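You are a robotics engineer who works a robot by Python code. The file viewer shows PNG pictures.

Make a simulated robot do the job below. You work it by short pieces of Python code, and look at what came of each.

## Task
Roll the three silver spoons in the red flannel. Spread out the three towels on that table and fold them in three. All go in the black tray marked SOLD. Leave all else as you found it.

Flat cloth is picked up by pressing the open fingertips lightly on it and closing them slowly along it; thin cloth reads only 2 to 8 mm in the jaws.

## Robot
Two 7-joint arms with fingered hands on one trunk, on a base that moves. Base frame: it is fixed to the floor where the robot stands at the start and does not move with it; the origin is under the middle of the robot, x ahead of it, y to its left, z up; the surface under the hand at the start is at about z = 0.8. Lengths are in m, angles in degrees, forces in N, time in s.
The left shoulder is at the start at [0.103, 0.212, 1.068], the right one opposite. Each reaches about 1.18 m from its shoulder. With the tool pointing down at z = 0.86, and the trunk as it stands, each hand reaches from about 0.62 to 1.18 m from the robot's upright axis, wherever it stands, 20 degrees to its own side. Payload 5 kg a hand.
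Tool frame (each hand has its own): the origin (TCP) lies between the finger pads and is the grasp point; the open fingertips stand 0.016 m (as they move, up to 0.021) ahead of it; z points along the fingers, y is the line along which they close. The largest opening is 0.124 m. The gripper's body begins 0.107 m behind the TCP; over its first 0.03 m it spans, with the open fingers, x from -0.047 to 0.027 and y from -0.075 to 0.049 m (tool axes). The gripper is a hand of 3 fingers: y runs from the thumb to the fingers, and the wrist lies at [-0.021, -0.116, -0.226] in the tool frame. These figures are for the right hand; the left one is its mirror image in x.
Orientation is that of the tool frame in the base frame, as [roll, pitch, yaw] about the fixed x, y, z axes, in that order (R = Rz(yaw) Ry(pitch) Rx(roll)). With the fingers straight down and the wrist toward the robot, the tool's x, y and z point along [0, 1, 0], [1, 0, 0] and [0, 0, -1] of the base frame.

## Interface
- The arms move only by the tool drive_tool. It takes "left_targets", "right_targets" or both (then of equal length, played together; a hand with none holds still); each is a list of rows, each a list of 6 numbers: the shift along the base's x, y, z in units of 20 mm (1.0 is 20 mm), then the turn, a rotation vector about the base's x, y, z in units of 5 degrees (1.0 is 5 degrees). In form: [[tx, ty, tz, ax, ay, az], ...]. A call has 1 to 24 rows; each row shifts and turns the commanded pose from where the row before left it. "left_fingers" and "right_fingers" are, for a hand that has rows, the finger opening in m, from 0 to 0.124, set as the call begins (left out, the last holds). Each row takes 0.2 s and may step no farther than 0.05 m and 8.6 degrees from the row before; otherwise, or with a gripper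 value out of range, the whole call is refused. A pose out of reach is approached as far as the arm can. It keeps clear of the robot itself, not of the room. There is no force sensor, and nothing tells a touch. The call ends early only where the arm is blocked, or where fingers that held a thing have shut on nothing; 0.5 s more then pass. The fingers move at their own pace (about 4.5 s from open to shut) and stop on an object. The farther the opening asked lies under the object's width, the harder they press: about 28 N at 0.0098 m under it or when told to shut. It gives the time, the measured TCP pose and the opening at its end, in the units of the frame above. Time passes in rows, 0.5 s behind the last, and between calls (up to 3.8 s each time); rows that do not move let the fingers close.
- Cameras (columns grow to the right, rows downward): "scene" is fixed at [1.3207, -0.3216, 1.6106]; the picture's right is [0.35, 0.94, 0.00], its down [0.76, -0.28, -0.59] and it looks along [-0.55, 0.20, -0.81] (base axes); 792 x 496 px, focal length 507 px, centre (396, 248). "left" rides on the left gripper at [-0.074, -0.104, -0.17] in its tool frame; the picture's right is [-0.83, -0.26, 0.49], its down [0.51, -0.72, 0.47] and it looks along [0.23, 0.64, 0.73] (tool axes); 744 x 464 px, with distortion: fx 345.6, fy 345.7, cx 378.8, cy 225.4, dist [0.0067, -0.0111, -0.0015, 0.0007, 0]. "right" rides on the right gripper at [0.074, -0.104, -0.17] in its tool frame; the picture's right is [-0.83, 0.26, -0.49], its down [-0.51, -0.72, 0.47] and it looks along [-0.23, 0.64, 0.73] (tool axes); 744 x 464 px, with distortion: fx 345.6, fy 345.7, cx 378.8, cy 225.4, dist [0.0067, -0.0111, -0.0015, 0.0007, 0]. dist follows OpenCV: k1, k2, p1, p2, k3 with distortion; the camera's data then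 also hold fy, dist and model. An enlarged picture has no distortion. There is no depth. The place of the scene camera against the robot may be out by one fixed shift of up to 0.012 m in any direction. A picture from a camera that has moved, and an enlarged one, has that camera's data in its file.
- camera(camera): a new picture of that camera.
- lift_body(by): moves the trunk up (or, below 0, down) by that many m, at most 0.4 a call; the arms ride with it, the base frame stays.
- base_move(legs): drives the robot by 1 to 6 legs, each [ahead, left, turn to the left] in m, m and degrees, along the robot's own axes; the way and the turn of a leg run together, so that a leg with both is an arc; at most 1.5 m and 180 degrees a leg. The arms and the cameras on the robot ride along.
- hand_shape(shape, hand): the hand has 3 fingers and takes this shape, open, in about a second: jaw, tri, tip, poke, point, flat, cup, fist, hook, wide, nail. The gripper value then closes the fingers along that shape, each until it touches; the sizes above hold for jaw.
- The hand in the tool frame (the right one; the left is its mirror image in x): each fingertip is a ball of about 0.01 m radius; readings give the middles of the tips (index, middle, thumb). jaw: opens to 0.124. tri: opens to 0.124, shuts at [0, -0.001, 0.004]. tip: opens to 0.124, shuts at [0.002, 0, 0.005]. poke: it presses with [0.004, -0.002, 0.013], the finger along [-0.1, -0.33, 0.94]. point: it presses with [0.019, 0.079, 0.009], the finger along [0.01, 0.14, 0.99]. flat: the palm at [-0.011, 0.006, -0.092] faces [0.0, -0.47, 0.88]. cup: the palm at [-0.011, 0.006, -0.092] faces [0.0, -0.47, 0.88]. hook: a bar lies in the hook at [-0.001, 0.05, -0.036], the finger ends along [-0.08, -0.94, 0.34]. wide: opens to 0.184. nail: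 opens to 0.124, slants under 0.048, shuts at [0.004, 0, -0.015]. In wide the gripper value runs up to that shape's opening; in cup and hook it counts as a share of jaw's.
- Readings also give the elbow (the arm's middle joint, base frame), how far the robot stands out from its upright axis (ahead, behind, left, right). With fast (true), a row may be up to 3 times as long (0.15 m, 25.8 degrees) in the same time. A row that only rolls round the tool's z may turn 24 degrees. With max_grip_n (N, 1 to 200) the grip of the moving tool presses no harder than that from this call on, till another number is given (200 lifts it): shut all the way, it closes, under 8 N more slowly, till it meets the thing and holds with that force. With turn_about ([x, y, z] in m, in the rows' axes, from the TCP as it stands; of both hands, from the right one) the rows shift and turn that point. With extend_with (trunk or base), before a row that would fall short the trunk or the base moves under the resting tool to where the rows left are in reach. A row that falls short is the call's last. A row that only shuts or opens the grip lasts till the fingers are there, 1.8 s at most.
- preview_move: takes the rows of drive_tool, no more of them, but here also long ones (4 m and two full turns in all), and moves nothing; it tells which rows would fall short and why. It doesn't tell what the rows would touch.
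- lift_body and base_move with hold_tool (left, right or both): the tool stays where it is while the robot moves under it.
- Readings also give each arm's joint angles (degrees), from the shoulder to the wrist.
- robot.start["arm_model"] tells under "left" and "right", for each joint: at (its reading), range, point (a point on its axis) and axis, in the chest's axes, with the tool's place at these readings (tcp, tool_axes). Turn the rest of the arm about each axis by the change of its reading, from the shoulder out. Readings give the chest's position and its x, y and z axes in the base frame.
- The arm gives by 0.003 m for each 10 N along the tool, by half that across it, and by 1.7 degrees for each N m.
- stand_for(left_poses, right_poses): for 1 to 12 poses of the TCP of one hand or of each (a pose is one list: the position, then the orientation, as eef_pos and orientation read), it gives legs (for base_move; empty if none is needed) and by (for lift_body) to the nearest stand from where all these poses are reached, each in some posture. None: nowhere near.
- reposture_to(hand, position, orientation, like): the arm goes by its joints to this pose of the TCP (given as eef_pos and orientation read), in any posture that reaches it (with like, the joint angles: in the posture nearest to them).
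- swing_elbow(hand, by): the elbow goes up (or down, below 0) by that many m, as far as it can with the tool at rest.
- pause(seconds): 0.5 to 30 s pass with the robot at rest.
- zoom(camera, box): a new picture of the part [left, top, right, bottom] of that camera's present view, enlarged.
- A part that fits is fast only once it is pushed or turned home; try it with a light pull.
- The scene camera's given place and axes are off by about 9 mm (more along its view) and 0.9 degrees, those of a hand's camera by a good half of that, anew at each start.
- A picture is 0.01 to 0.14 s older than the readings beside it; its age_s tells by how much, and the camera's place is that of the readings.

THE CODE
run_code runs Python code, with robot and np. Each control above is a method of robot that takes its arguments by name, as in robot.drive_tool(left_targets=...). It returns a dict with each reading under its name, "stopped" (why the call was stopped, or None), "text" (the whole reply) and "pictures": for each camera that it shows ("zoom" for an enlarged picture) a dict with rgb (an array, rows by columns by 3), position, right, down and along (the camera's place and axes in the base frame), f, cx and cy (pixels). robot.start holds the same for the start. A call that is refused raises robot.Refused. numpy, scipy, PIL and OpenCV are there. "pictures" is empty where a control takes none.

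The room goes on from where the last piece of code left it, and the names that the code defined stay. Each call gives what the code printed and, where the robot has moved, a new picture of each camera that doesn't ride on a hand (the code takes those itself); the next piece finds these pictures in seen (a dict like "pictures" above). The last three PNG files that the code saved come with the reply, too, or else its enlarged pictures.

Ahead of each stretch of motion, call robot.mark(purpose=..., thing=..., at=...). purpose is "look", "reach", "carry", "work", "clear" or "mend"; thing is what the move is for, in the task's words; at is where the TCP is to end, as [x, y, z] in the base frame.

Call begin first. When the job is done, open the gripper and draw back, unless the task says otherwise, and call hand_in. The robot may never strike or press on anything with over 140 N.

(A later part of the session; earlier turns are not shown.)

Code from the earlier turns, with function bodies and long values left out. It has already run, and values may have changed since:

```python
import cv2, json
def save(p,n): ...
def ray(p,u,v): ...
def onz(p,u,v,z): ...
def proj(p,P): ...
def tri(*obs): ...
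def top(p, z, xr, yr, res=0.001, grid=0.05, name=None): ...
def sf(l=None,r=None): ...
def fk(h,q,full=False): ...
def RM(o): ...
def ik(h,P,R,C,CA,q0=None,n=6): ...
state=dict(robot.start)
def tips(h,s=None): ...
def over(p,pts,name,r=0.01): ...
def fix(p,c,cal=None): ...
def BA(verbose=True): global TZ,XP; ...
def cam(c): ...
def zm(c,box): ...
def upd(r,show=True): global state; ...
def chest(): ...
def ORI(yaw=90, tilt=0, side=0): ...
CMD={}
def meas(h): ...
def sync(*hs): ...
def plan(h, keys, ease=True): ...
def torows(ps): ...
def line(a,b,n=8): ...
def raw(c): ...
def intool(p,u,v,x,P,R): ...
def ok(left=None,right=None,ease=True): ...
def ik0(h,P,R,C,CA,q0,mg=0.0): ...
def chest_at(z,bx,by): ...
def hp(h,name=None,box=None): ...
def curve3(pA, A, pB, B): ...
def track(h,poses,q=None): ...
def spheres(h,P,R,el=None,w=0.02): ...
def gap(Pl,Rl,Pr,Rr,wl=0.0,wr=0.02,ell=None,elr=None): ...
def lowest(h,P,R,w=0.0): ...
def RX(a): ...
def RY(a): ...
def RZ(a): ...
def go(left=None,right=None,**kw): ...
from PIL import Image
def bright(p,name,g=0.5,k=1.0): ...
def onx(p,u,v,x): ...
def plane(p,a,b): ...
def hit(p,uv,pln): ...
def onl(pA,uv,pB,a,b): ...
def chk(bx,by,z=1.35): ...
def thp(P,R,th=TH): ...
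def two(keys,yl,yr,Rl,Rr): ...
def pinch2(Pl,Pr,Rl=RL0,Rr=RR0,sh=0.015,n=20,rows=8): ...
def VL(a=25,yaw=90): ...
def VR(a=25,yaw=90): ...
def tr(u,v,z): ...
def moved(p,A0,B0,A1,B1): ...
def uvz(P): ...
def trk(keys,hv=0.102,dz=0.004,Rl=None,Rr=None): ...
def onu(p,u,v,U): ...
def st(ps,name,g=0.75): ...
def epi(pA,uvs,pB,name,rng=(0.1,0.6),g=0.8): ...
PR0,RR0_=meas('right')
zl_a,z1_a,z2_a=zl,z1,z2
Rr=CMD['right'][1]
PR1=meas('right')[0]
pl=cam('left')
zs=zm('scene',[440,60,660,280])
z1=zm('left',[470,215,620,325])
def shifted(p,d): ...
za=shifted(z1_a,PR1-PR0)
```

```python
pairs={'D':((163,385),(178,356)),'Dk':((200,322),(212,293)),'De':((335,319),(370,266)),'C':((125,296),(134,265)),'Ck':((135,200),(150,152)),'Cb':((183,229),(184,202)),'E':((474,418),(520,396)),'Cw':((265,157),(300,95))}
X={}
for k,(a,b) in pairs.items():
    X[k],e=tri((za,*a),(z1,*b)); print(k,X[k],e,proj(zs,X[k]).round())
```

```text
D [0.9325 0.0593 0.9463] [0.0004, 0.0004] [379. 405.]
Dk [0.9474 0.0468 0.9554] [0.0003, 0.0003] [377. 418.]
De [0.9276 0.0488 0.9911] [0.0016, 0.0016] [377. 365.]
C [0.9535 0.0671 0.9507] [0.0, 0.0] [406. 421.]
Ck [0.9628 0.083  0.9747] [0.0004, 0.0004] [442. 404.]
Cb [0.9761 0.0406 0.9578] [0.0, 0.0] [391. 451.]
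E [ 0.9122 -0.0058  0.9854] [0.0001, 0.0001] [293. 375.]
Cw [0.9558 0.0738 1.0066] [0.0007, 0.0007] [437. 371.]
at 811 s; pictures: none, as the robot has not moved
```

```python
def unit(v): v=np.array(v,float); return v/np.linalg.norm(v)
e1=unit(X['Ck']-X['C']); e2=unit(X['Cb']-X['C'])
Pp=X['C']+0.017*e1+0.016*e2; print(Pp)
for yaw,rx,roll in [(45,-85,12),(45,-78,12),(40,-85,12),(40,-78,0)]:
    Rg=RZ(yaw)@RX(rx)@ORI(90,0)@RZ(-roll)
    print(yaw,rx,roll,np.round(Rg.T,2).tolist())
    track('left',[(Pp-0.06*Rg[:,2],Rg),(Pp,Rg)])
    print(gap(Pp,Rg,*meas('right'),0.03,0.0))
```

```text
[0.9688989  0.06410571 0.96738184]
45 -85 12 [[-0.21, -0.09, -0.97], [0.68, 0.7, -0.21], [0.7, -0.7, -0.09]]
left [0.927 0.106 0.973] 0.0 [ 41  42 -54 108 152  45  -5] [0.39 0.51 1.02]
left [0.969 0.064 0.967] 0.0 [ 45  35 -55 102 152  44  -7] [0.43 0.47 1.  ]
0.166
45 -78 12 [[-0.29, -0.0, -0.96], [0.66, 0.72, -0.2], [0.69, -0.69, -0.21]]
left [0.927 0.106 0.98 ] 0.0 [ 48  44 -59 111 162  51 -12] [0.42 0.53 1.05]
left [0.969 0.064 0.967] 0.0 [ 51  38 -61 103 162  50 -14] [0.45 0.48 1.03]
0.143
40 -85 12 [[-0.21, -0.07, -0.97], [0.74, 0.64, -0.21], [0.64, -0.76, -0.09]]
left [0.93  0.11  0.973] 0.0 [ 43  44 -56 107 153  38  -4] [0.39 0.53 1.04]
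left [0.969 0.064 0.967] 0.0 [ 47  38 -57 101 154  38  -6] [0.43 0.48 1.02]
0.167
40 -78 0 [[-0.13, 0.16, -0.98], [0.77, 0.64, 0.0], [0.63, -0.75, -0.21]]
left [0.931 0.109 0.98 ] 0.0 [ 46  46 -59 108 151  40 -14] [0.41 0.54 1.05]
left [0.969 0.064 0.967] 0.0 [ 50  39 -60 101 151  40 -16] [0.44 0.49 1.03]
0.167
at 811 s; pictures: none, as the robot has not moved
```

```python
Rg=RZ(45)@RX(-82)@ORI(90,0)@RZ(-12)
Pg=Pp+0.002*Rg[:,1]
robot.mark(purpose='reach',thing='brown towel corner',at=Pg.round(3).tolist())
L=[(9,Pg-0.06*Rg[:,2],Rg)]
if ok(left=L): r=go(left=L,lf=0.026)
pl=cam('left'); z3=zm('left',[330,170,560,370])
def mark(p,pts,name,g=0.6):
    im=np.ascontiguousarray((np.clip(p['rgb']/255.,0,1)**g*255).astype('uint8'))
    for k,P in pts.items():
        q=proj(p,P)
        if abs(q[0])<3000: cv2.circle(im,(int(q[0]),int(q[1])),3,(255,0,0),-1); cv2.putText(im,k,(int(q[0])+4,int(q[1])-3),0,0.45,(0,0,255),1)
    Image.fromarray(im).save(name)
mark(pl,X,'a.png'); mark(z3,dict(X,P=Pp),'b.png')
```

```text
t 813.3 stopped None
  left [0.9284, 0.1075, 0.9757] [-124.7, 75.5, -169.0] w 0.0251 q [58, 48, -74, 110, 155, 52, 5] el [0.45, 0.54, 1.1]
  right [0.898, 0.0708, 1.2524] [178.4, 7.9, 169.9] w 0.0 q [88, 20, -49, 91, 78, -86, -22] el [0.65, -0.35, 1.24]
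   err left [ 0.2 -0.   0.4] [ 0.1  0.1 -0.2] tips [[0.9483, 0.1199, 0.9782], [0.9426, 0.1197, 0.9557], [0.9153, 0.0876, 0.98]]
at 813 s; pictures: scene, a.png, b.png
```

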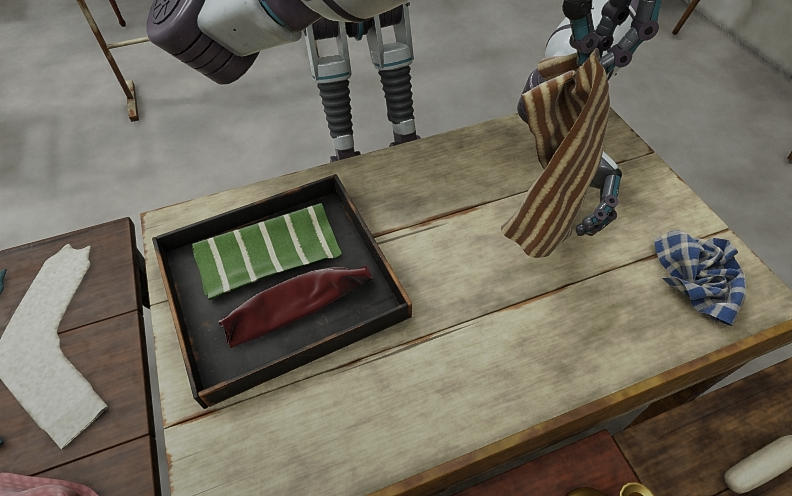

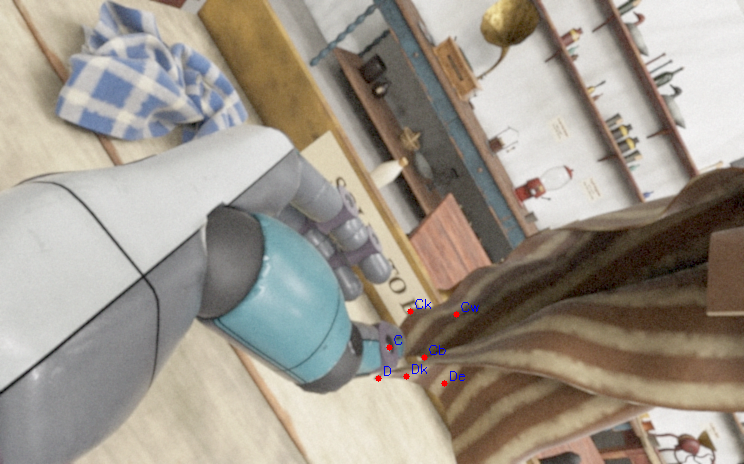

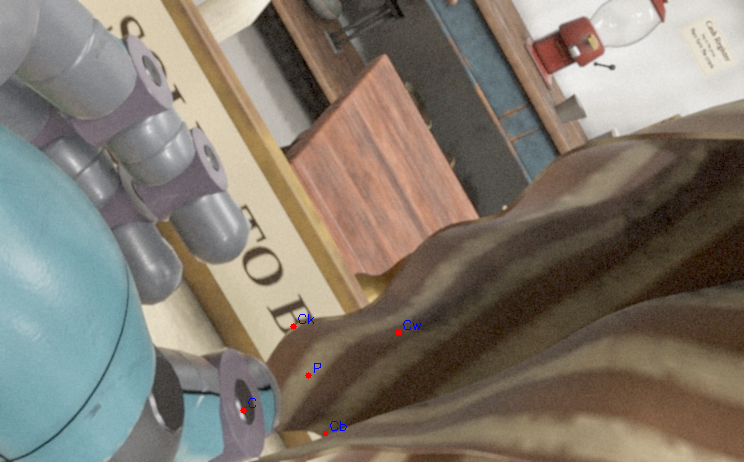

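```python
Pg=Pp+0.006*Rg[:,1]+0.001*Rg[:,2]
r=go(left=[(3,Pg-0.028*Rg[:,2],Rg),(6,Pg,Rg)])
z3=zm('left',[300,190,530,390]); bright(z3,'a.png',0.6)
zs=zm('scene',[480,160,660,280]); bright(zs,'b.png',0.8)
```

```text
t 815.0 stopped None
  left [0.9737, 0.067, 0.9654] [-124.8, 75.5, -168.7] w 0.0251 q [60, 40, -75, 102, 156, 51, 4] el [0.48, 0.5, 1.08]
  right [0.8979, 0.0711, 1.2524] [178.4, 7.9, 169.9] w 0.0 q [88, 20, -49, 91, 78, -86, -22] el [0.65, -0.35, 1.24]
   err left [ 0.1 -0.7 -0.6] [0.2 0.1 0.2] tips [[0.9935, 0.0796, 0.9679], [0.9879, 0.0793, 0.9454], [0.9608, 0.047, 0.9697]]
at 815 s; pictures: scene, a.png, b.png
```

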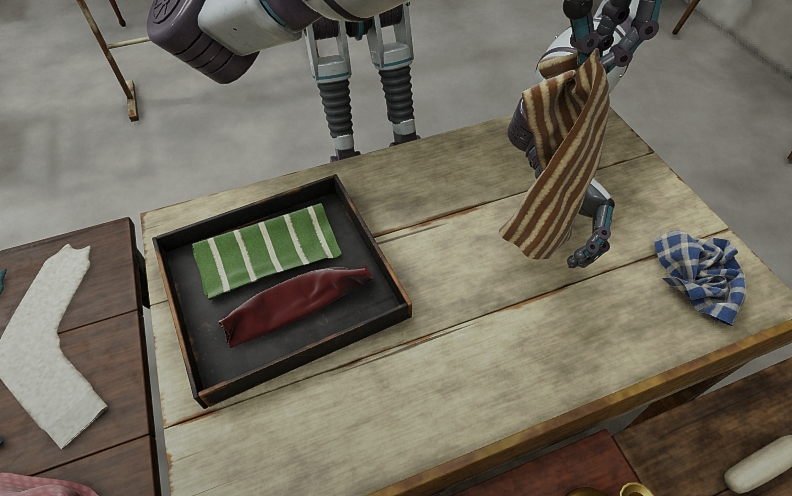

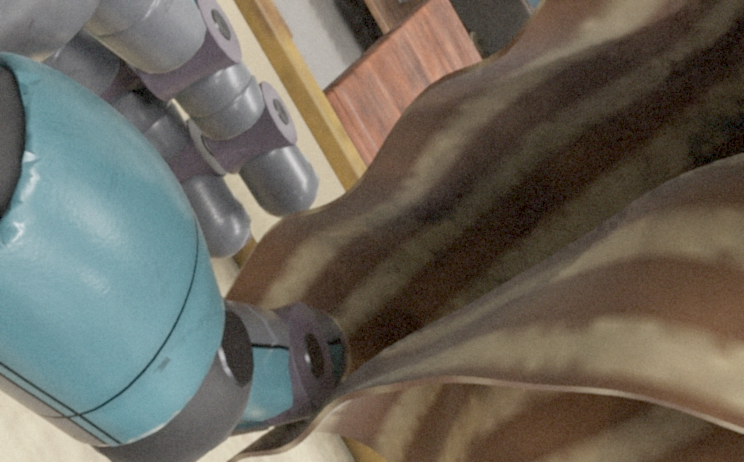

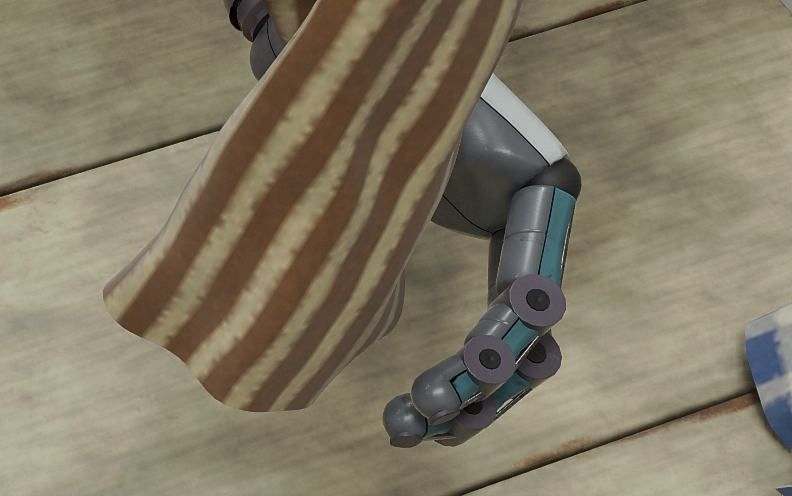

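```python
r=go(left=[(2,Pg-0.003*Rg[:,1],Rg),(3,None,None)],lf=0.0,max_grip_n=20)
z3=zm('left',[300,190,530,390]); bright(z3,'a.png',0.6)
zs=zm('scene',[480,160,660,280]); bright(zs,'b.png',0.8)
```

```text
t 816.7 stopped None
  left [0.9713, 0.0655, 0.966] [-124.8, 75.5, -168.7] w 0.002 q [60, 40, -75, 102, 156, 51, 3] el [0.48, 0.5, 1.08]
  right [0.8978, 0.0712, 1.2524] [178.4, 7.9, 169.9] w 0.0 q [88, 20, -49, 91, 78, -86, -22] el [0.65, -0.35, 1.24]
   err left [-0.3 -0.  -0.6] [0.2 0.1 0.2] tips [[0.985, 0.0705, 0.9704], [0.9784, 0.069, 0.9475], [0.9657, 0.0541, 0.9686]]
at 817 s; pictures: scene, a.png, b.png
```

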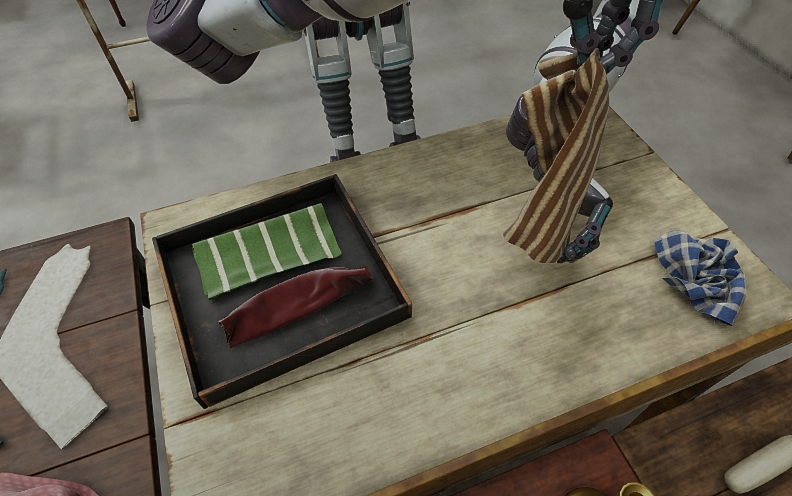

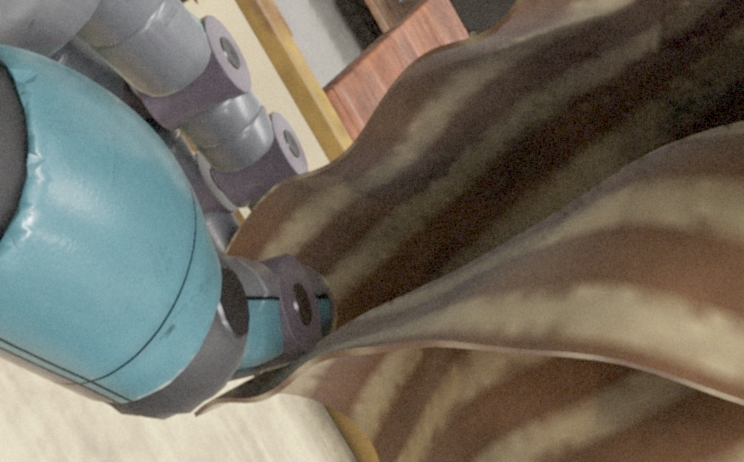

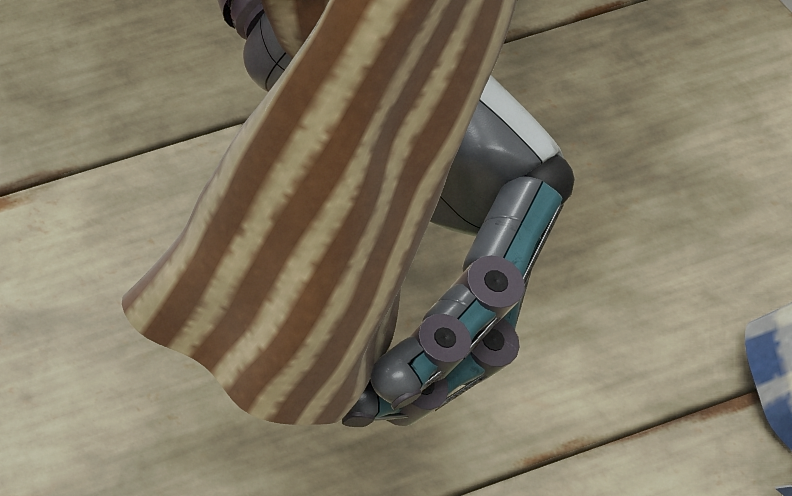

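```python
Rr=CMD['right'][1]
La=[((0.965,0.13,1.0),RZ(32)@RX(-70)@ORI(90,0)@RZ(-7)),((0.93,0.20,1.10),RZ(10)@RX(-48)@ORI(90,0)),((0.86,0.24,1.22),RX(-22)@ORI(90,0)),((0.83,0.25,1.27),RX(-15)@ORI(90,0))]
Ra=[((0.89,0.03,1.21),Rr),((0.88,-0.02,1.13),RY(-5)@ORI(150,0)),((0.86,-0.08,1.11),RX(25)@ORI(120,0)),((0.83,-0.12,1.02),RZ(8)@RX(60)@ORI(90,0))]
track('left',[(np.array(P),R) for P,R in La]); track('right',[(np.array(P),R) for P,R in Ra])
for (Pl,Rl),(Pr,Rr_) in zip(La,Ra): print(gap(Pl,Rl,Pr,Rr_,0,0.03),np.linalg.norm(np.array(Pl)-Pr).round(3))
```

```text
left [0.965 0.13  1.   ] 0.0 [  96   51 -114  105  163   38   13] [0.52 0.56 1.28]
left [0.93 0.2  1.1 ] 1.04 [ 134   52 -146  105  163    6    4] [0.49 0.58 1.47]
left [0.86 0.24 1.22] 0.0 [ 156   56 -146  114   92  -31   62] [0.4  0.6  1.55]
left [0.83 0.25 1.27] 0.0 [ 164   56 -146  117   93  -41   61] [0.38 0.6  1.58]
right [0.89 0.03 1.21] 0.0 [ 84  25 -48  95  79 -84 -24] [ 0.62 -0.39  1.21]
right [ 0.88 -0.02  1.13] 0.0 [ 74  32 -47 104  67 -79  -6] [ 0.57 -0.44  1.15]
right [ 0.86 -0.08  1.11] 0.0 [ 55  39 -31 112  64 -67  23] [ 0.47 -0.5   1.07]
right [ 0.83 -0.12  1.02] 0.0 [ 32  38 -16 107  81 -54  32] [ 0.35 -0.49  0.99]
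0.13 0.244
0.154 0.228
0.277 0.338
0.401 0.447
at 817 s; pictures: none, as the robot has not moved
```

```python
robot.mark(purpose='work',thing='brown towel',at=[0.93,0.20,1.10])
L=[(4,*La[0]),(10,*La[1])]; R=[(4,*Ra[0]),(10,*Ra[1])]
if ok(left=L,right=R): r=go(left=L,right=R)
ps=cam('scene'); zs=zm('scene',[420,60,720,300]); bright(zs,'a.png',0.8)
```

```text
t 820.5 stopped None
  left [0.9305, 0.2004, 1.099] [179.9, 48.7, 99.7] w 0.0 q [135, 51, -147, 106, 160, 6, 7] el [0.49, 0.58, 1.48]
  right [0.8782, -0.0193, 1.1315] [177.2, 4.5, 150.0] w 0.0 q [74, 32, -48, 104, 67, -78, -5] el [0.57, -0.44, 1.15]
   err left [ 0.5  0.4 -1. ] [-0.7 -0.2 -0.2] tips [[0.9391, 0.1914, 1.1006], [0.9327, 0.2062, 1.0828], [0.9245, 0.1984, 1.0949]]
   err right [-1.8  0.7  1.5] [ 0.2 -0.3  0.1] tips [[0.8718, -0.0113, 1.1256], [0.8943, -0.0243, 1.1282], [0.8748, -0.0274, 1.1273]]
at 821 s; pictures: scene, a.png
```

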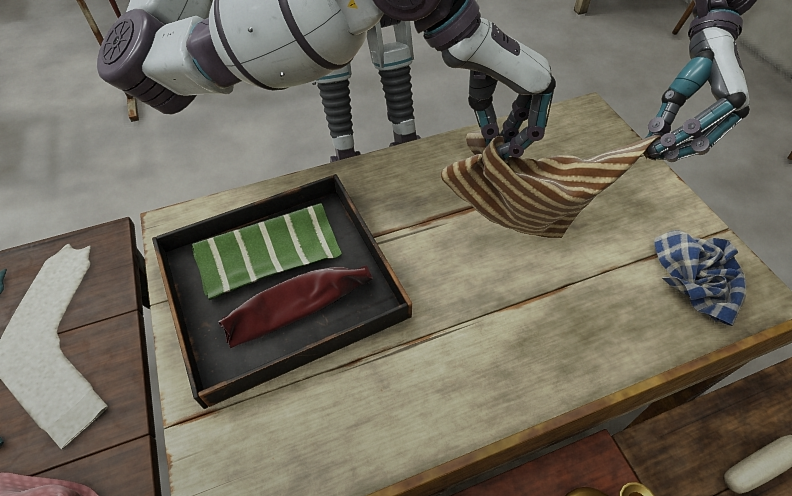

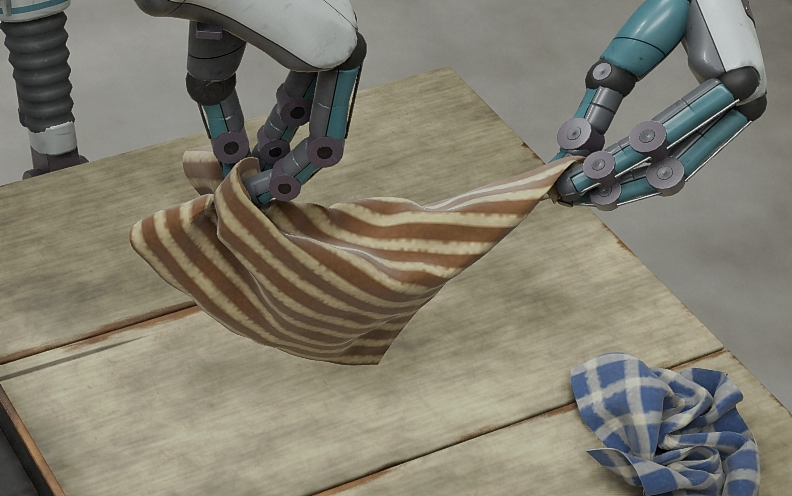

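```python
zs=zm('scene',[420,60,720,300]); pl=cam('left'); pr=cam('right'); bright(zs,'a.png',0.8); bright(pl,'b.png',0.7); bright(pr,'c.png',0.7)
```

```text
at 821 s; pictures: a.png, b.png, c.png
```

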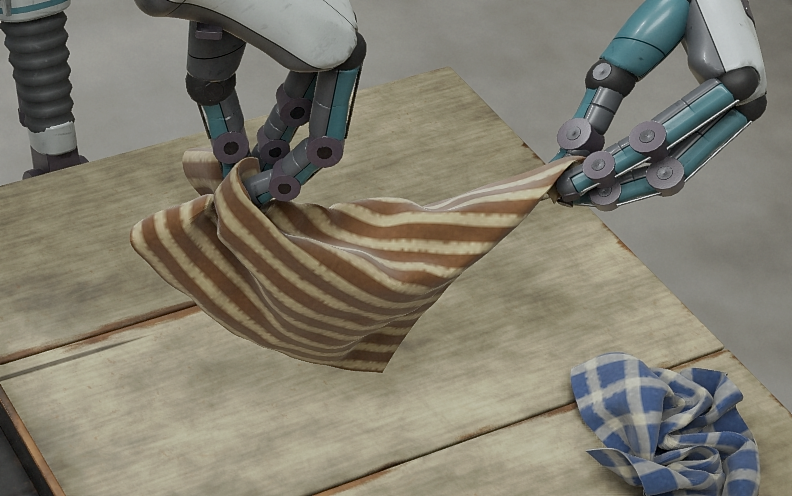

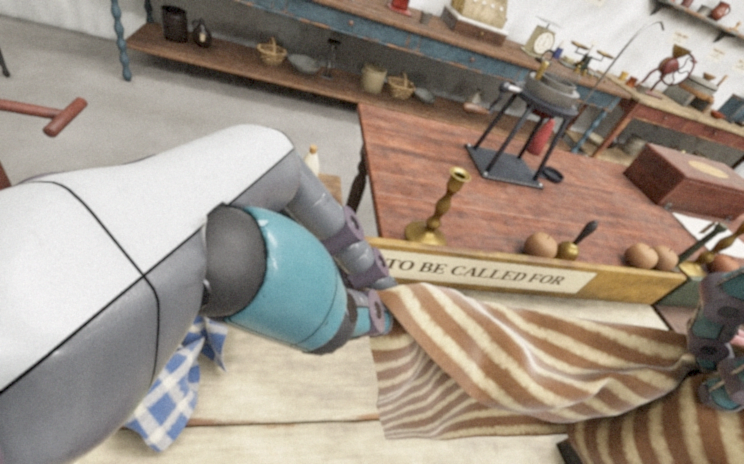

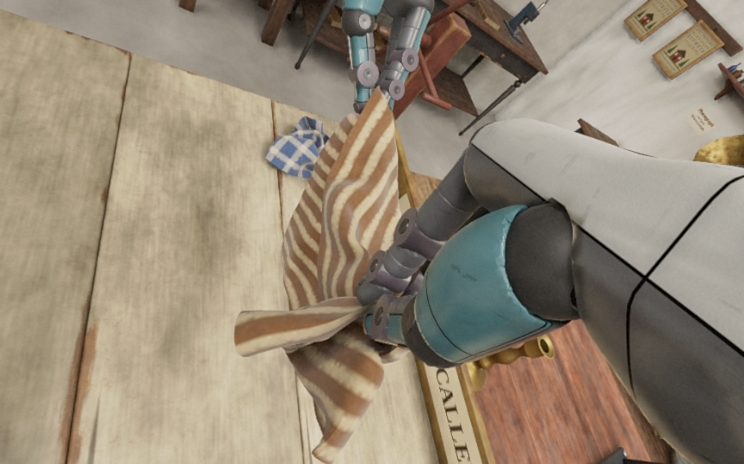

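```python
D,e=tri((zs,383,372),(pl,386,439)); PL=meas('left')[0]; print(D,e,np.linalg.norm(D-PL),proj(pr,D))
zl=zm('left',[360,260,744,464]); zr=zm('right',[230,80,450,350])
bright(zl,'a.png',0.8); bright(zr,'b.png',0.8)
```

```text
[0.9132 0.1265 0.89  ] [0.0006, 0.0006] 0.2223544467736141 [278.66685273 249.91206394]
at 821 s; pictures: a.png, b.png
```

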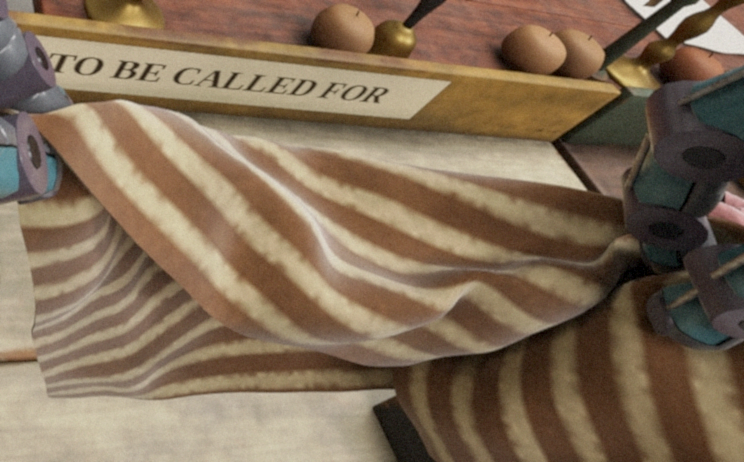

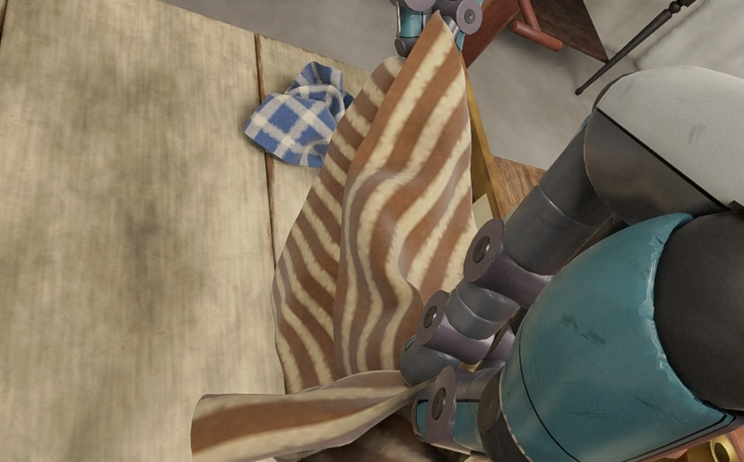

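```python
m=robot.start['arm_model']['left']; print({k:(v if k in('tcp',) else None) for k,v in m.items()} if isinstance(m,dict) else m)
try:
    print([ (j['range']) for j in m['joints']])
except Exception as e: print(m)
for yaw,g in [(135,40),(150,40),(165,40),(150,20),(150,60),(135,60)]:
    Rq=RX(-g)@ORI(yaw,0); print('--',yaw,g)
    q=track('left',[(np.array(P),Rq) for P in [(0.90,0.24,1.20),(0.99,0.27,1.23),(0.9,0.27,1.135),(0.735,0.27,0.975),(0.595,0.27,0.835)]],q=[80,45,-80,100,100,-30,0])
```

```text
{'at': None, 'range': None, 'point': None, 'axis': None, 'slides': None, 'tcp': [0.4701, 0.2064, 0.2278], 'tool_axes': None}
{'at': [107.55, 58.2, -45.22, 136.97, 67.05, -103.93, 64.6], 'range': [[-66.0, 170.0], [-23.0, 147.0], [-147.0, 147.0], [2.0, 144.0], [-164.0, 164.0], [-115.0, 115.0], [-172.0, 172.0]], 'point': [[0.02, 0.1279, 0.0], [0.02, 0.2117, 0.0], [0.0921, 0.3337, 0.0228], [0.2733, 0.6049, 0.1067], [0.2783, 0.492, 0.1989], [0.2423, 0.2288, 0.3389], [0.2951, 0.2286, 0.3235]], 'axis': [[0.0, -1.0, 0.0], [-0.3016, 0.0, 0.9534], [-0.5024, -0.8499, -0.1589], [0.7849, -0.3711, -0.4962], [0.1197, 0.8765, -0.4662], [-0.2537, -0.427, -0.8679], [-0.9604, 0.0046, 0.2785]], 'slides': [False, False, False, False, False, False, False], 'tcp': [0.4701, 0.2064, 0.2278], 'tool_axes': [[0.0051, 1.0, 0.0008], [0.8004, -0.0045, 0.5995], [0.5994, -0.0024, -0.8004]]}
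-- 135 40
left [0.9  0.24 1.2 ] 0.0 [102  61 -78 105  81 -74  99] [0.47 0.61 1.34]
left [0.99 0.27 1.23] 0.0 [104  53 -77  88  84 -75  88] [0.52 0.58 1.35]
left [0.9   0.27  1.135] 0.0 [ 97  63 -80 105  79 -68  97] [0.45 0.63 1.32]
left [0.735 0.27  0.975] 0.0 [ 83  77 -88 125  60 -53 111] [0.34 0.67 1.29]
left [0.595 0.27  0.835] 0.0 [ 66  81 -97 132  28 -42 130] [0.29 0.68 1.27]
-- 150 40
left [0.9  0.24 1.2 ] 0.0 [107  57 -83 102  85 -82 111] [0.49 0.6  1.36]
left [0.99 0.27 1.23] 0.0 [109  50 -82  84  87 -83 100] [0.53 0.56 1.37]
left [0.9   0.27  1.135] 0.0 [102  60 -84 102  83 -76 109] [0.47 0.61 1.34]
left [0.735 0.27  0.975] 0.0 [ 89  74 -92 124  66 -63 122] [0.36 0.66 1.3 ]
left [0.595 0.27  0.835] 0.0 [  73   79 -101  132   39  -51  137] [0.31 0.68 1.27]
-- 165 40
left [0.9  0.24 1.2 ] 0.0 [112  54 -88  98  92 -88 122] [0.51 0.58 1.38]
left [0.99 0.27 1.23] 0.0 [113  47 -88  79  92 -90 111] [0.55 0.54 1.4 ]
left [0.9   0.27  1.135] 0.0 [107  57 -90  98  89 -83 119] [0.49 0.6  1.36]
left [0.735 0.27  0.975] 0.0 [ 96  70 -97 121  74 -70 132] [0.39 0.65 1.31]
left [0.595 0.27  0.835] 0.0 [  81   76 -106  131   51  -58  144] [0.34 0.67 1.28]
-- 150 20
left [0.9  0.24 1.2 ] 0.0 [109  50 -84 103  73 -97 113] [0.53 0.56 1.38]
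left [0.99 0.27 1.23] 0.0 [111  45 -84  85  73 -95 102] [0.57 0.52 1.39]
left [0.9   0.27  1.135] 0.0 [105  54 -87 104  69 -92 112] [0.51 0.58 1.35]
left [0.735 0.27  0.975] 0.0 [ 92  65 -94 127  55 -85 129] [0.43 0.63 1.29]
left [0.595 0.27  0.835] 0.0 [  77   69 -104  135   32  -79  143] [0.38 0.65 1.24]
-- 150 60
left [0.9  0.24 1.2 ] 0.0 [103  63 -83 100 101 -66 105] [0.45 0.63 1.34]
left [0.99 0.27 1.23] 0.0 [105  55 -81  81 104 -71  95] [0.51 0.58 1.35]
left [0.9   0.27  1.135] 0.0 [ 98  65 -84  99 100 -61 100] [0.44 0.63 1.32]
left [0.735 0.27  0.975] 0.0 [ 86  79 -93 119  86 -43 106] [0.32 0.68 1.3 ]
left [0.595 0.27  0.835] 0.0 [  70   83 -102  124   60  -25  119] [0.28 0.69 1.29]
-- 135 60
left [0.9  0.24 1.2 ] 0.0 [ 99  66 -79 103  98 -57  93] [0.43 0.64 1.33]
left [0.99 0.27 1.23] 0.0 [101  58 -77  85 102 -62  83] [0.49 0.6  1.33]
left [0.9   0.27  1.135] 0.0 [ 94  68 -81 101  98 -52  88] [0.41 0.64 1.31]
left [0.735 0.27  0.975] 0.0 [ 80  81 -90 119  82 -32  95] [0.31 0.68 1.3 ]
left [0.595 0.27  0.835] 0.0 [ 58  84 -93 123  45 -15 119] [0.26 0.69 1.28]
at 821 s; pictures: none, as the robot has not moved
```

```python
RLb=RX(-45)@ORI(150,0)
La=[((0.875,0.19,1.13),RX(-47)@ORI(118,0)),((0.83,0.13,1.14),RLb)]
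Ra=[((1.0,0.0,1.07),ORI(160,0)),((1.05,0.12,0.98),RX(15)@ORI(165,0))]
track('left',[(np.array(P),R) for P,R in La]); track('right',[(np.array(P),R) for P,R in Ra])
for (Pl,Rl),(Pr,Rr_) in zip(La,Ra): print(gap(Pl,Rl,Pr,Rr_,0,0.03),np.linalg.norm(np.array(Pl)-Pr).round(3))
for az in (10,30,50):
    Rq=RZ(az-90)@RX(65)@ORI(90,0); print('az',az)
    track('right',[(np.array((0.78,0.10,0.91))-0.06*Rq[:,2],Rq),(np.array((0.78,0.10,0.91)),Rq)],q=[40,40,-40,110,120,0,0])
    print(gap(La[1][0],RLb,(0.78,0.10,0.91),Rq,0,0.03))
```

```text
left [0.875 0.19  1.13 ] 0.0 [ 144   52 -146  112   89  -21   99] [0.46 0.58 1.52]
left [0.83 0.13 1.14] 0.0 [ 149   40 -146  116  103  -38  127] [0.5  0.51 1.59]
right [1.   0.   1.07] 0.0 [ 79  20 -49  72  75 -78 -32] [ 0.62 -0.35  1.17]
right [1.05 0.12 0.98] 0.0 [ 77   5 -45  47  84 -66 -54] [ 0.64 -0.23  1.14]
0.151 0.235
0.138 0.272
az 10
right [0.726 0.091 0.935] 0.0 [ 15  -3 -51 111 110  89 -41] [ 0.23 -0.15  0.87]
right [0.78 0.1  0.91] 0.0 [ 19  -5 -48 103 113  86 -38] [ 0.26 -0.14  0.87]
0.166
az 30
right [0.733 0.073 0.935] 0.0 [ 18  12 -51 120 129  77 -46] [ 0.25 -0.28  0.87]
right [0.78 0.1  0.91] 0.0 [ 21   8 -51 112 129  74 -44] [ 0.28 -0.25  0.87]
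0.18
az 50
right [0.745 0.058 0.935] 0.0 [ 30  31 -59 124 149  65 -42] [ 0.33 -0.42  0.94]
right [0.78 0.1  0.91] 0.0 [ 33  25 -60 116 148  63 -41] [ 0.35 -0.38  0.92]
0.187
at 821 s; pictures: none, as the robot has not moved
```

```python
robot.mark(purpose='work',thing='brown towel',at=[1.05,0.13,0.98])
L=[(6,*La[0]),(13,(0.825,0.11,1.14),RLb)]; R=[(6,*Ra[0]),(13,(1.05,0.14,0.98),Ra[1][1])]
print(gap(L[1][1],RLb,R[1][1],R[1][2],0,0.03))
if ok(left=L,right=R): r=go(left=L,right=R)
zs=zm('scene',[400,40,760,340]); bright(zs,'a.png',0.8)
```

```text
0.113
PREVIEW left hand would fall short: row 1, 2, 3, 4, 5, 6, 7, 8, 9, 10, 11, 12, 13 (row 1: joint 3, 5 at its end (1 is at the shoulder); short by 0.009 m and 3.0 degrees; another posture of the arm reaches the last pose; with extend_with the robot looks for a place from which the rows are in reach)
left fingertips at the last pose, as now bent (base frame): [[0.835, 0.107, 1.134], [0.812, 0.113, 1.128], [0.818, 0.104, 1.14]]
right fingertips at the last pose, as now bent (base frame): [[1.04, 0.148, 0.978], [1.065, 0.141, 0.976], [1.047, 0.133, 0.975]]
at 821 s; pictures: scene, a.png
```

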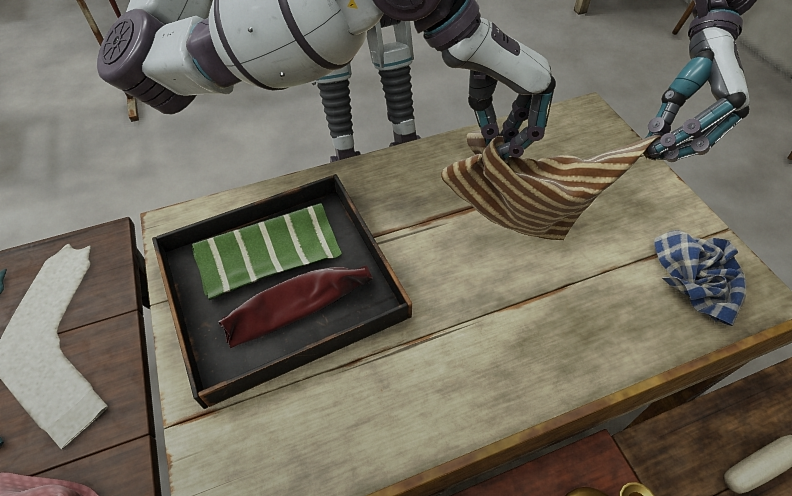

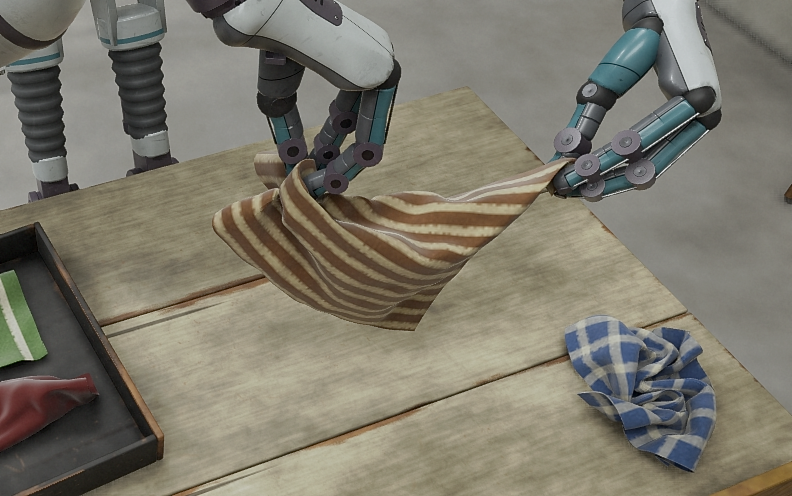

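```python
C,CA=chest(); q0=np.array(state['left_joint angles'],float)
Pt=np.array((0.825,0.11,1.14))
e,qt=ik0('left',Pt,RLb,C,CA,[115,50,-100,110,100,-65,115],mg=3); print(e,qt.round())
def fkw(h,q):
    C,CA=chest(); p,T=fk(h,q); return C+CA@p,CA@T
for s in np.linspace(0,1,7):
    P,R=fkw('left',q0+s*(qt-q0)); print(round(s,2),P.round(3),np.round(R.T,2).tolist())
```

```text
1.5662743704035774e-05 [ 117.   53. -103.  116.   84.  -66.  132.]
0.0 [0.931 0.2   1.099] [[-0.11, 0.65, -0.75], [0.99, 0.17, 0.0], [0.13, -0.74, -0.66]]
0.17 [0.883 0.129 1.116] [[-0.2, 0.55, -0.81], [0.98, 0.04, -0.21], [-0.09, -0.83, -0.55]]
0.33 [0.836 0.085 1.126] [[-0.33, 0.54, -0.77], [0.91, -0.04, -0.42], [-0.26, -0.84, -0.48]]
0.5 [0.803 0.066 1.128] [[-0.48, 0.58, -0.66], [0.81, -0.01, -0.59], [-0.35, -0.81, -0.47]]
0.67 [0.789 0.066 1.126] [[-0.62, 0.6, -0.51], [0.71, 0.15, -0.69], [-0.34, -0.79, -0.52]]
0.83 [0.797 0.081 1.127] [[-0.75, 0.53, -0.39], [0.62, 0.37, -0.69], [-0.22, -0.76, -0.61]]
1.0 [0.825 0.11  1.14 ] [[-0.87, 0.35, -0.35], [0.5, 0.61, -0.61], [-0.0, -0.71, -0.71]]
at 821 s; pictures: none, as the robot has not moved
```

```python
ss=[1/6,2/6,3/6,4/6,5/6,1]
PLs=[(0.90,0.175,1.11),(0.865,0.15,1.12),(0.84,0.13,1.128),(0.825,0.118,1.133),(0.822,0.112,1.137),(0.825,0.11,1.14)]
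L=[(3+2*i+(i>4),P,fkw('left',q0+s*(qt-q0))[1]) for i,(s,P) in enumerate(zip(ss,PLs))]
R=[(5,(0.95,-0.04,1.10),ORI(155,0)),(9,(1.02,0.03,1.04),RX(7)@ORI(160,0)),(14,(1.05,0.14,0.98),Ra[1][1])]
pl_,pr_=plan('left',L),plan('right',R)
print([round(float(np.linalg.norm(a[0]-b[0])),3) for a,b in zip(pl_,pr_)]); print([gap(a[0],a[1],b[0],b[1],0,0) for a,b in zip(pl_,pr_)])
if ok(left=L,right=R):
    r=go(left=L,right=R)
    zs=zm('scene',[400,40,760,340]); bright(zs,'a.png',0.8)
```

```text
[0.228, 0.221, 0.214, 0.21, 0.207, 0.209, 0.211, 0.215, 0.223, 0.233, 0.241, 0.25, 0.26, 0.27, 0.278]
[np.float64(0.167), np.float64(0.158), np.float64(0.147), np.float64(0.139), np.float64(0.135), np.float64(0.137), np.float64(0.139), np.float64(0.136), np.float64(0.137), np.float64(0.14), np.float64(0.144), np.float64(0.138), np.float64(0.125), np.float64(0.117), np.float64(0.113)]
t 824.7 stopped None
  left [0.8275, 0.1115, 1.1378] [-139.4, 20.5, 158.1] w 0.0 q [150, 37, -147, 116, 103, -36, 130] el [0.5, 0.48, 1.6]
  right [1.047, 0.1415, 0.9844] [165.0, -4.0, 165.7] w 0.0 q [77, 4, -45, 47, 84, -65, -53] el [0.64, -0.22, 1.14]
   err left [ 2.5  1.5 -2.2] [0.3 0.1 0.4] tips [[0.8416, 0.1126, 1.1277], [0.8152, 0.1135, 1.1267], [0.8247, 0.1074, 1.1372]]
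   err right [-3.   1.5  4.4] [0.5 0.  0.2] tips [[1.0385, 0.1481, 0.9808], [1.0635, 0.1421, 0.9796], [1.0458, 0.1319, 0.978]]
at 825 s; pictures: scene, a.png
```

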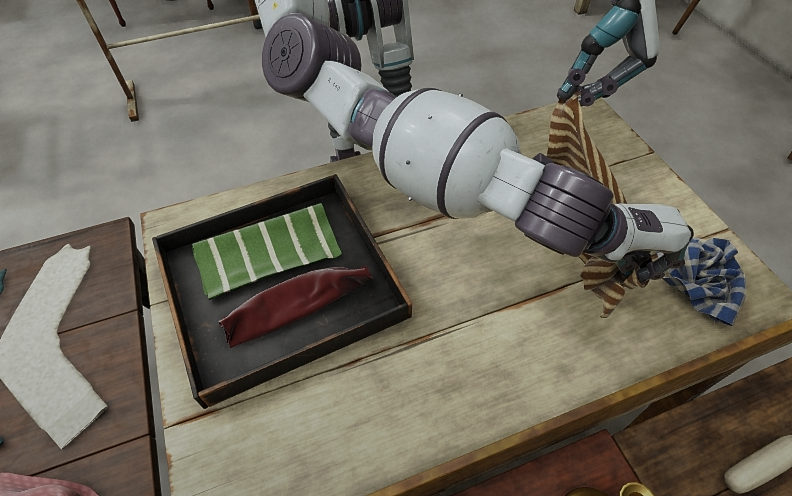

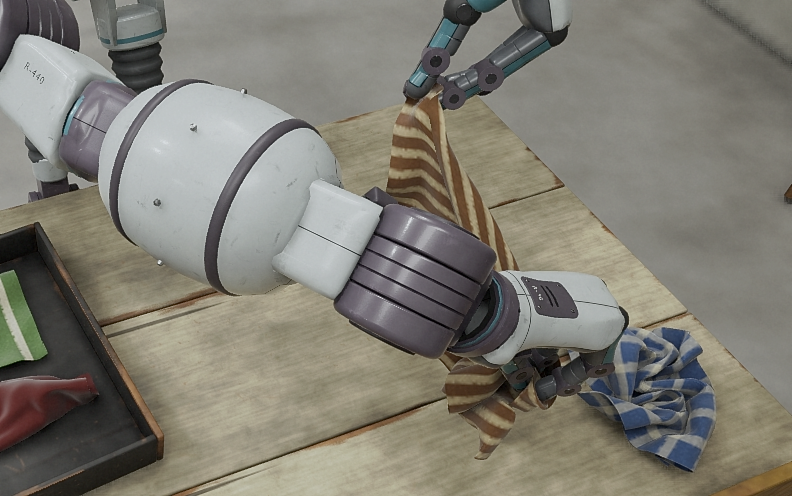

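```python
Rq=RZ(-30)@RX(58)@ORI(90,0)
R=[(3,(1.043,0.135,0.99),None),(7,(1.02,0.04,1.06),RX(25)@ORI(150,0)),(13,(0.89,-0.08,1.05),RZ(-5)@RX(42)@ORI(112,0)),(20,(0.75,-0.05,0.97),Rq)]
pr_=plan('right',R); Pl,Rl=meas('left')
print([float(gap(Pl,Rl,b[0],b[1],0,0.04)) for b in pr_]); print([round(float(lowest('right',b[0],b[1],0.04)),3) for b in pr_][-4:] if 1 else '')
print(ok(right=R))
```

```text
[0.112, 0.111, 0.111, 0.11, 0.116, 0.134, 0.156, 0.173, 0.175, 0.174, 0.174, 0.178, 0.181, 0.181, 0.179, 0.179, 0.182, 0.189, 0.198, 0.205, 0.211]
[0.98, 0.964, 0.951, 0.942]
True
at 825 s; pictures: scene
```

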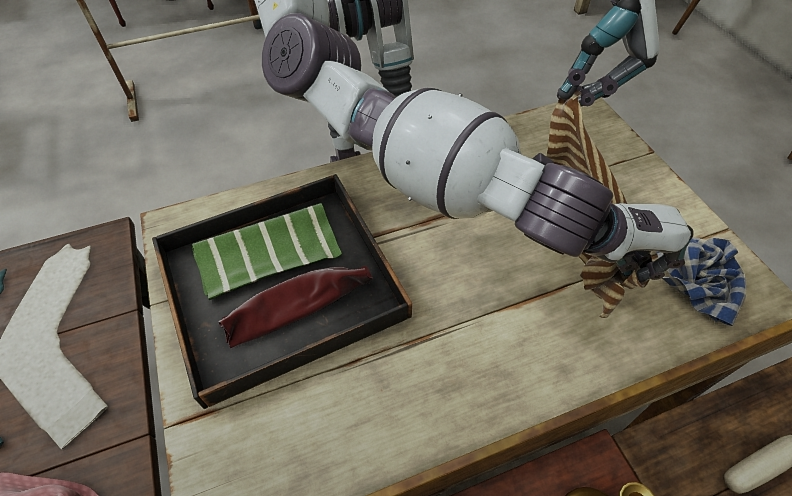

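```python
robot.mark(purpose='reach',thing='brown towel corner',at=[0.75,-0.05,0.97])
r=go(right=R,rf=0.036)
```

```text
t 830.0 stopped None
  left [0.825, 0.1094, 1.1391] [-139.2, 20.5, 157.9] w 0.0 q [150, 37, -147, 116, 103, -36, 130] el [0.5, 0.48, 1.6]
  right [0.7482, -0.0501, 0.9718] [179.6, -58.0, 60.1] w 0.0381 q [8, 16, -16, 132, 7, -56, 78] el [0.18, -0.33, 0.88]
   err right [-1.8 -0.1  1.8] [-0.1 -0.2 -0.2] tips [[0.7772, -0.0569, 0.9761], [0.7701, -0.069, 0.9554], [0.7246, -0.0334, 0.9699]]
at 830 s; pictures: scene
```

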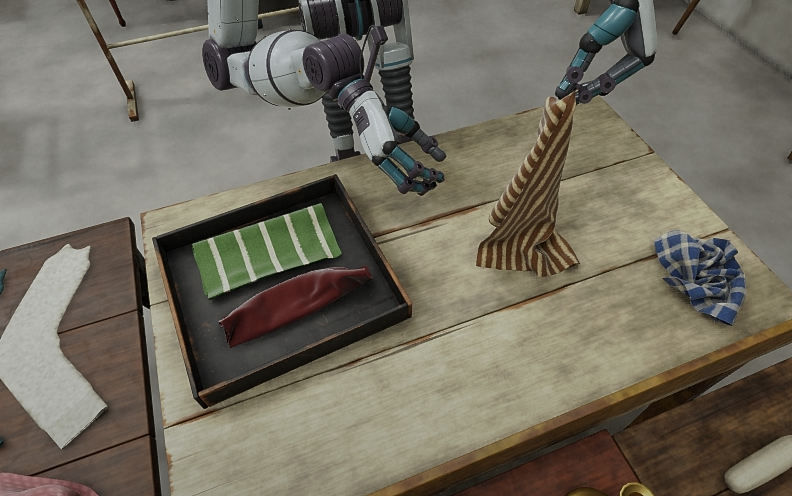

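```python
zs=zm('scene',[440,70,720,330]); pl=cam('left'); pr=cam('right'); bright(zs,'a.png',0.8); bright(pl,'b.png',0.7); bright(pr,'c.png',0.7)
```

```text
at 830 s; pictures: a.png, b.png, c.png
```

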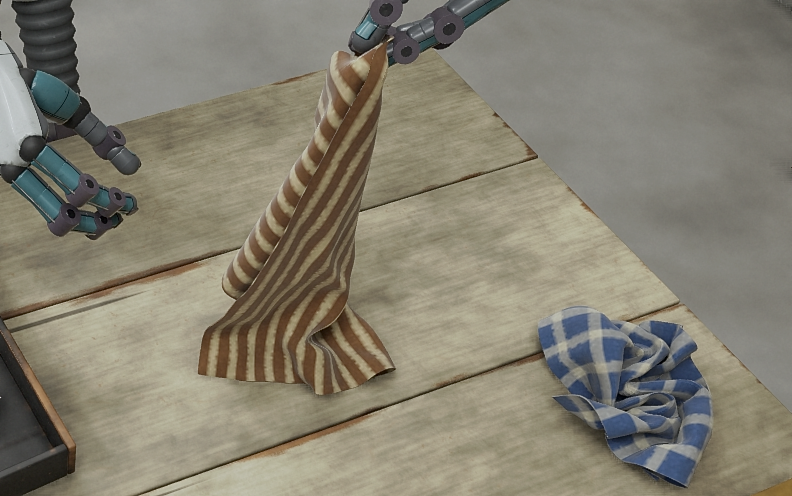

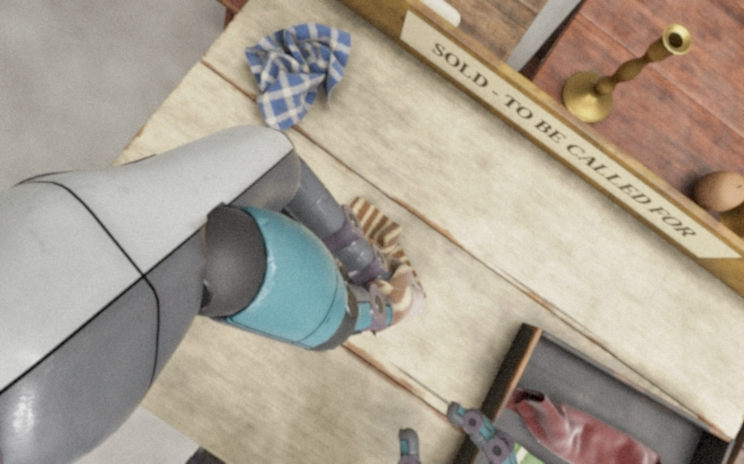

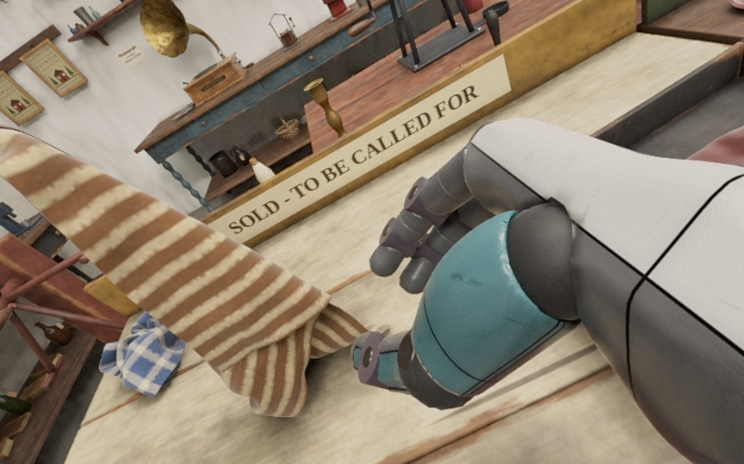

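```python
zr=zm('right',[120,240,400,430]); zs=zm('scene',[460,150,600,290]); bright(zr,'a.png',0.8)
epi(pr,[(218,371),(330,297),(100,272)],zs,'b.png',rng=(0.15,0.5))
for u,v in [(218,371),(330,297),(100,272)]:
    o,d=ray(pr,u,v); print((u,v),[np.round(o+d*t,3).tolist() for t in (0.24,0.28,0.32,0.36)])
print(pr['position'])
```

```text
(218, 371) [[0.745, 0.056, 0.987], [0.768, 0.08, 0.964], [0.79, 0.104, 0.942], [0.812, 0.128, 0.919]]
(330, 297) [[0.778, -0.013, 0.969], [0.805, -0.0, 0.943], [0.833, 0.013, 0.917], [0.861, 0.025, 0.891]]
(100, 272) [[0.776, 0.074, 1.063], [0.804, 0.101, 1.053], [0.831, 0.129, 1.043], [0.859, 0.156, 1.032]]
[ 0.61192816 -0.08962529  1.12414373]
at 830 s; pictures: a.png, b.png
```

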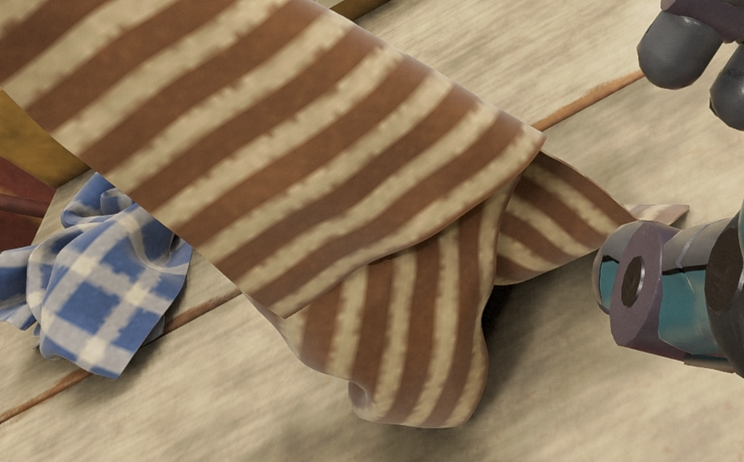

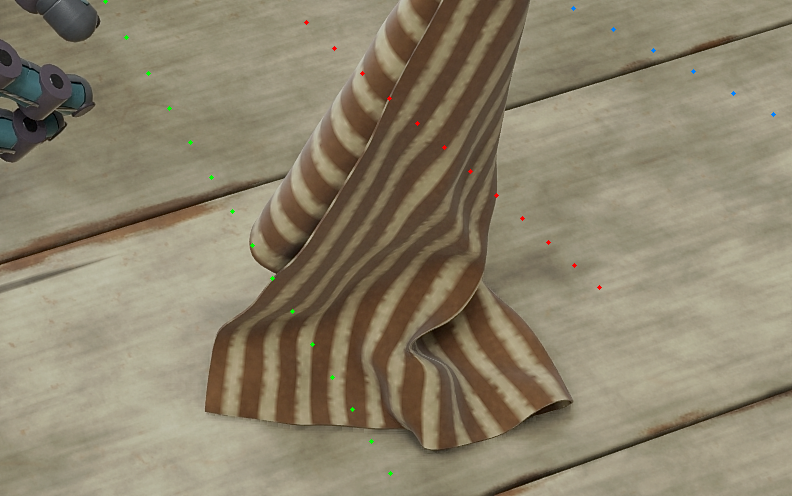

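```python
for yaw,g in [(190,20),(205,20),(205,35),(220,25)]:
    Rq=RZ(yaw-180)@RX(-g)@ORI(180,0)
    L=[(9,(0.99,0.20,1.235),RZ(-10)@Rq),(20,(0.84,0.07,1.10),Rq)]
    print(yaw,g,ok(left=L))
    track('left',[plan('left',L)[i] for i in (5,9,15,20)])
```

```text
190 20 True
left [0.93  0.167 1.201] 0.0 [ 148   27 -143   93  118  -63  123] [0.54 0.41 1.62]
left [0.99  0.2   1.235] 0.0 [ 143   19 -144   73  124  -79  122] [0.58 0.35 1.61]
left [0.913 0.133 1.166] 0.0 [ 145   16 -145   89  125  -72  141] [0.58 0.33 1.62]
left [0.84 0.07 1.1 ] 0.0 [ 144   12 -145  100  125  -64  156] [0.59 0.29 1.62]
205 20 True
left [0.93  0.167 1.201] 0.0 [ 148   26 -144   92  121  -64  132] [0.54 0.4  1.62]
left [0.99  0.2   1.235] 0.0 [ 143   17 -145   71  128  -82  135] [0.59 0.33 1.61]
left [0.913 0.133 1.166] 0.0 [ 144   15 -146   87  130  -74  153] [0.58 0.32 1.62]
left [0.84 0.07 1.1 ] 0.0 [ 144   11 -146   98  130  -66  167] [0.59 0.28 1.62]
205 35 True
left [0.93  0.167 1.201] 0.0 [ 146   32 -142   93  123  -60  129] [0.53 0.45 1.6 ]
left [0.99  0.2   1.235] 0.0 [ 143   26 -141   76  131  -74  133] [0.57 0.4  1.59]
left [0.913 0.133 1.166] 0.0 [ 146   24 -144   93  130  -62  152] [0.56 0.39 1.61]
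left [0.84 0.07 1.1 ] 0.0 [ 146   19 -146  105  127  -51  167] [0.57 0.35 1.62]
PREVIEW left hand would fall short: row 18, 19, 20 (row 18: joint 3, 7 at its end (1 is at the shoulder); short by 0.01 m and 1.0 degrees; another posture of the arm reaches the last pose; with extend_with the robot looks for a place from which the rows are in reach)
left fingertips at the last pose, as now bent (base frame): [[0.84, 0.081, 1.088], [0.827, 0.059, 1.094], [0.842, 0.066, 1.099]]
220 25 False
left [0.93  0.167 1.201] 0.0 [ 148   27 -144   93  123  -63  140] [0.54 0.41 1.62]
left [0.99  0.2   1.235] 0.0 [ 143   19 -145   72  133  -81  148] [0.58 0.35 1.61]
left [0.913 0.133 1.166] 0.0 [ 145   17 -146   88  134  -71  166] [0.58 0.33 1.62]
left [0.84 0.07 1.1 ] 5.22 [ 143   13 -146   93  137  -65  171] [0.59 0.3  1.61]
at 830 s; pictures: scene
```

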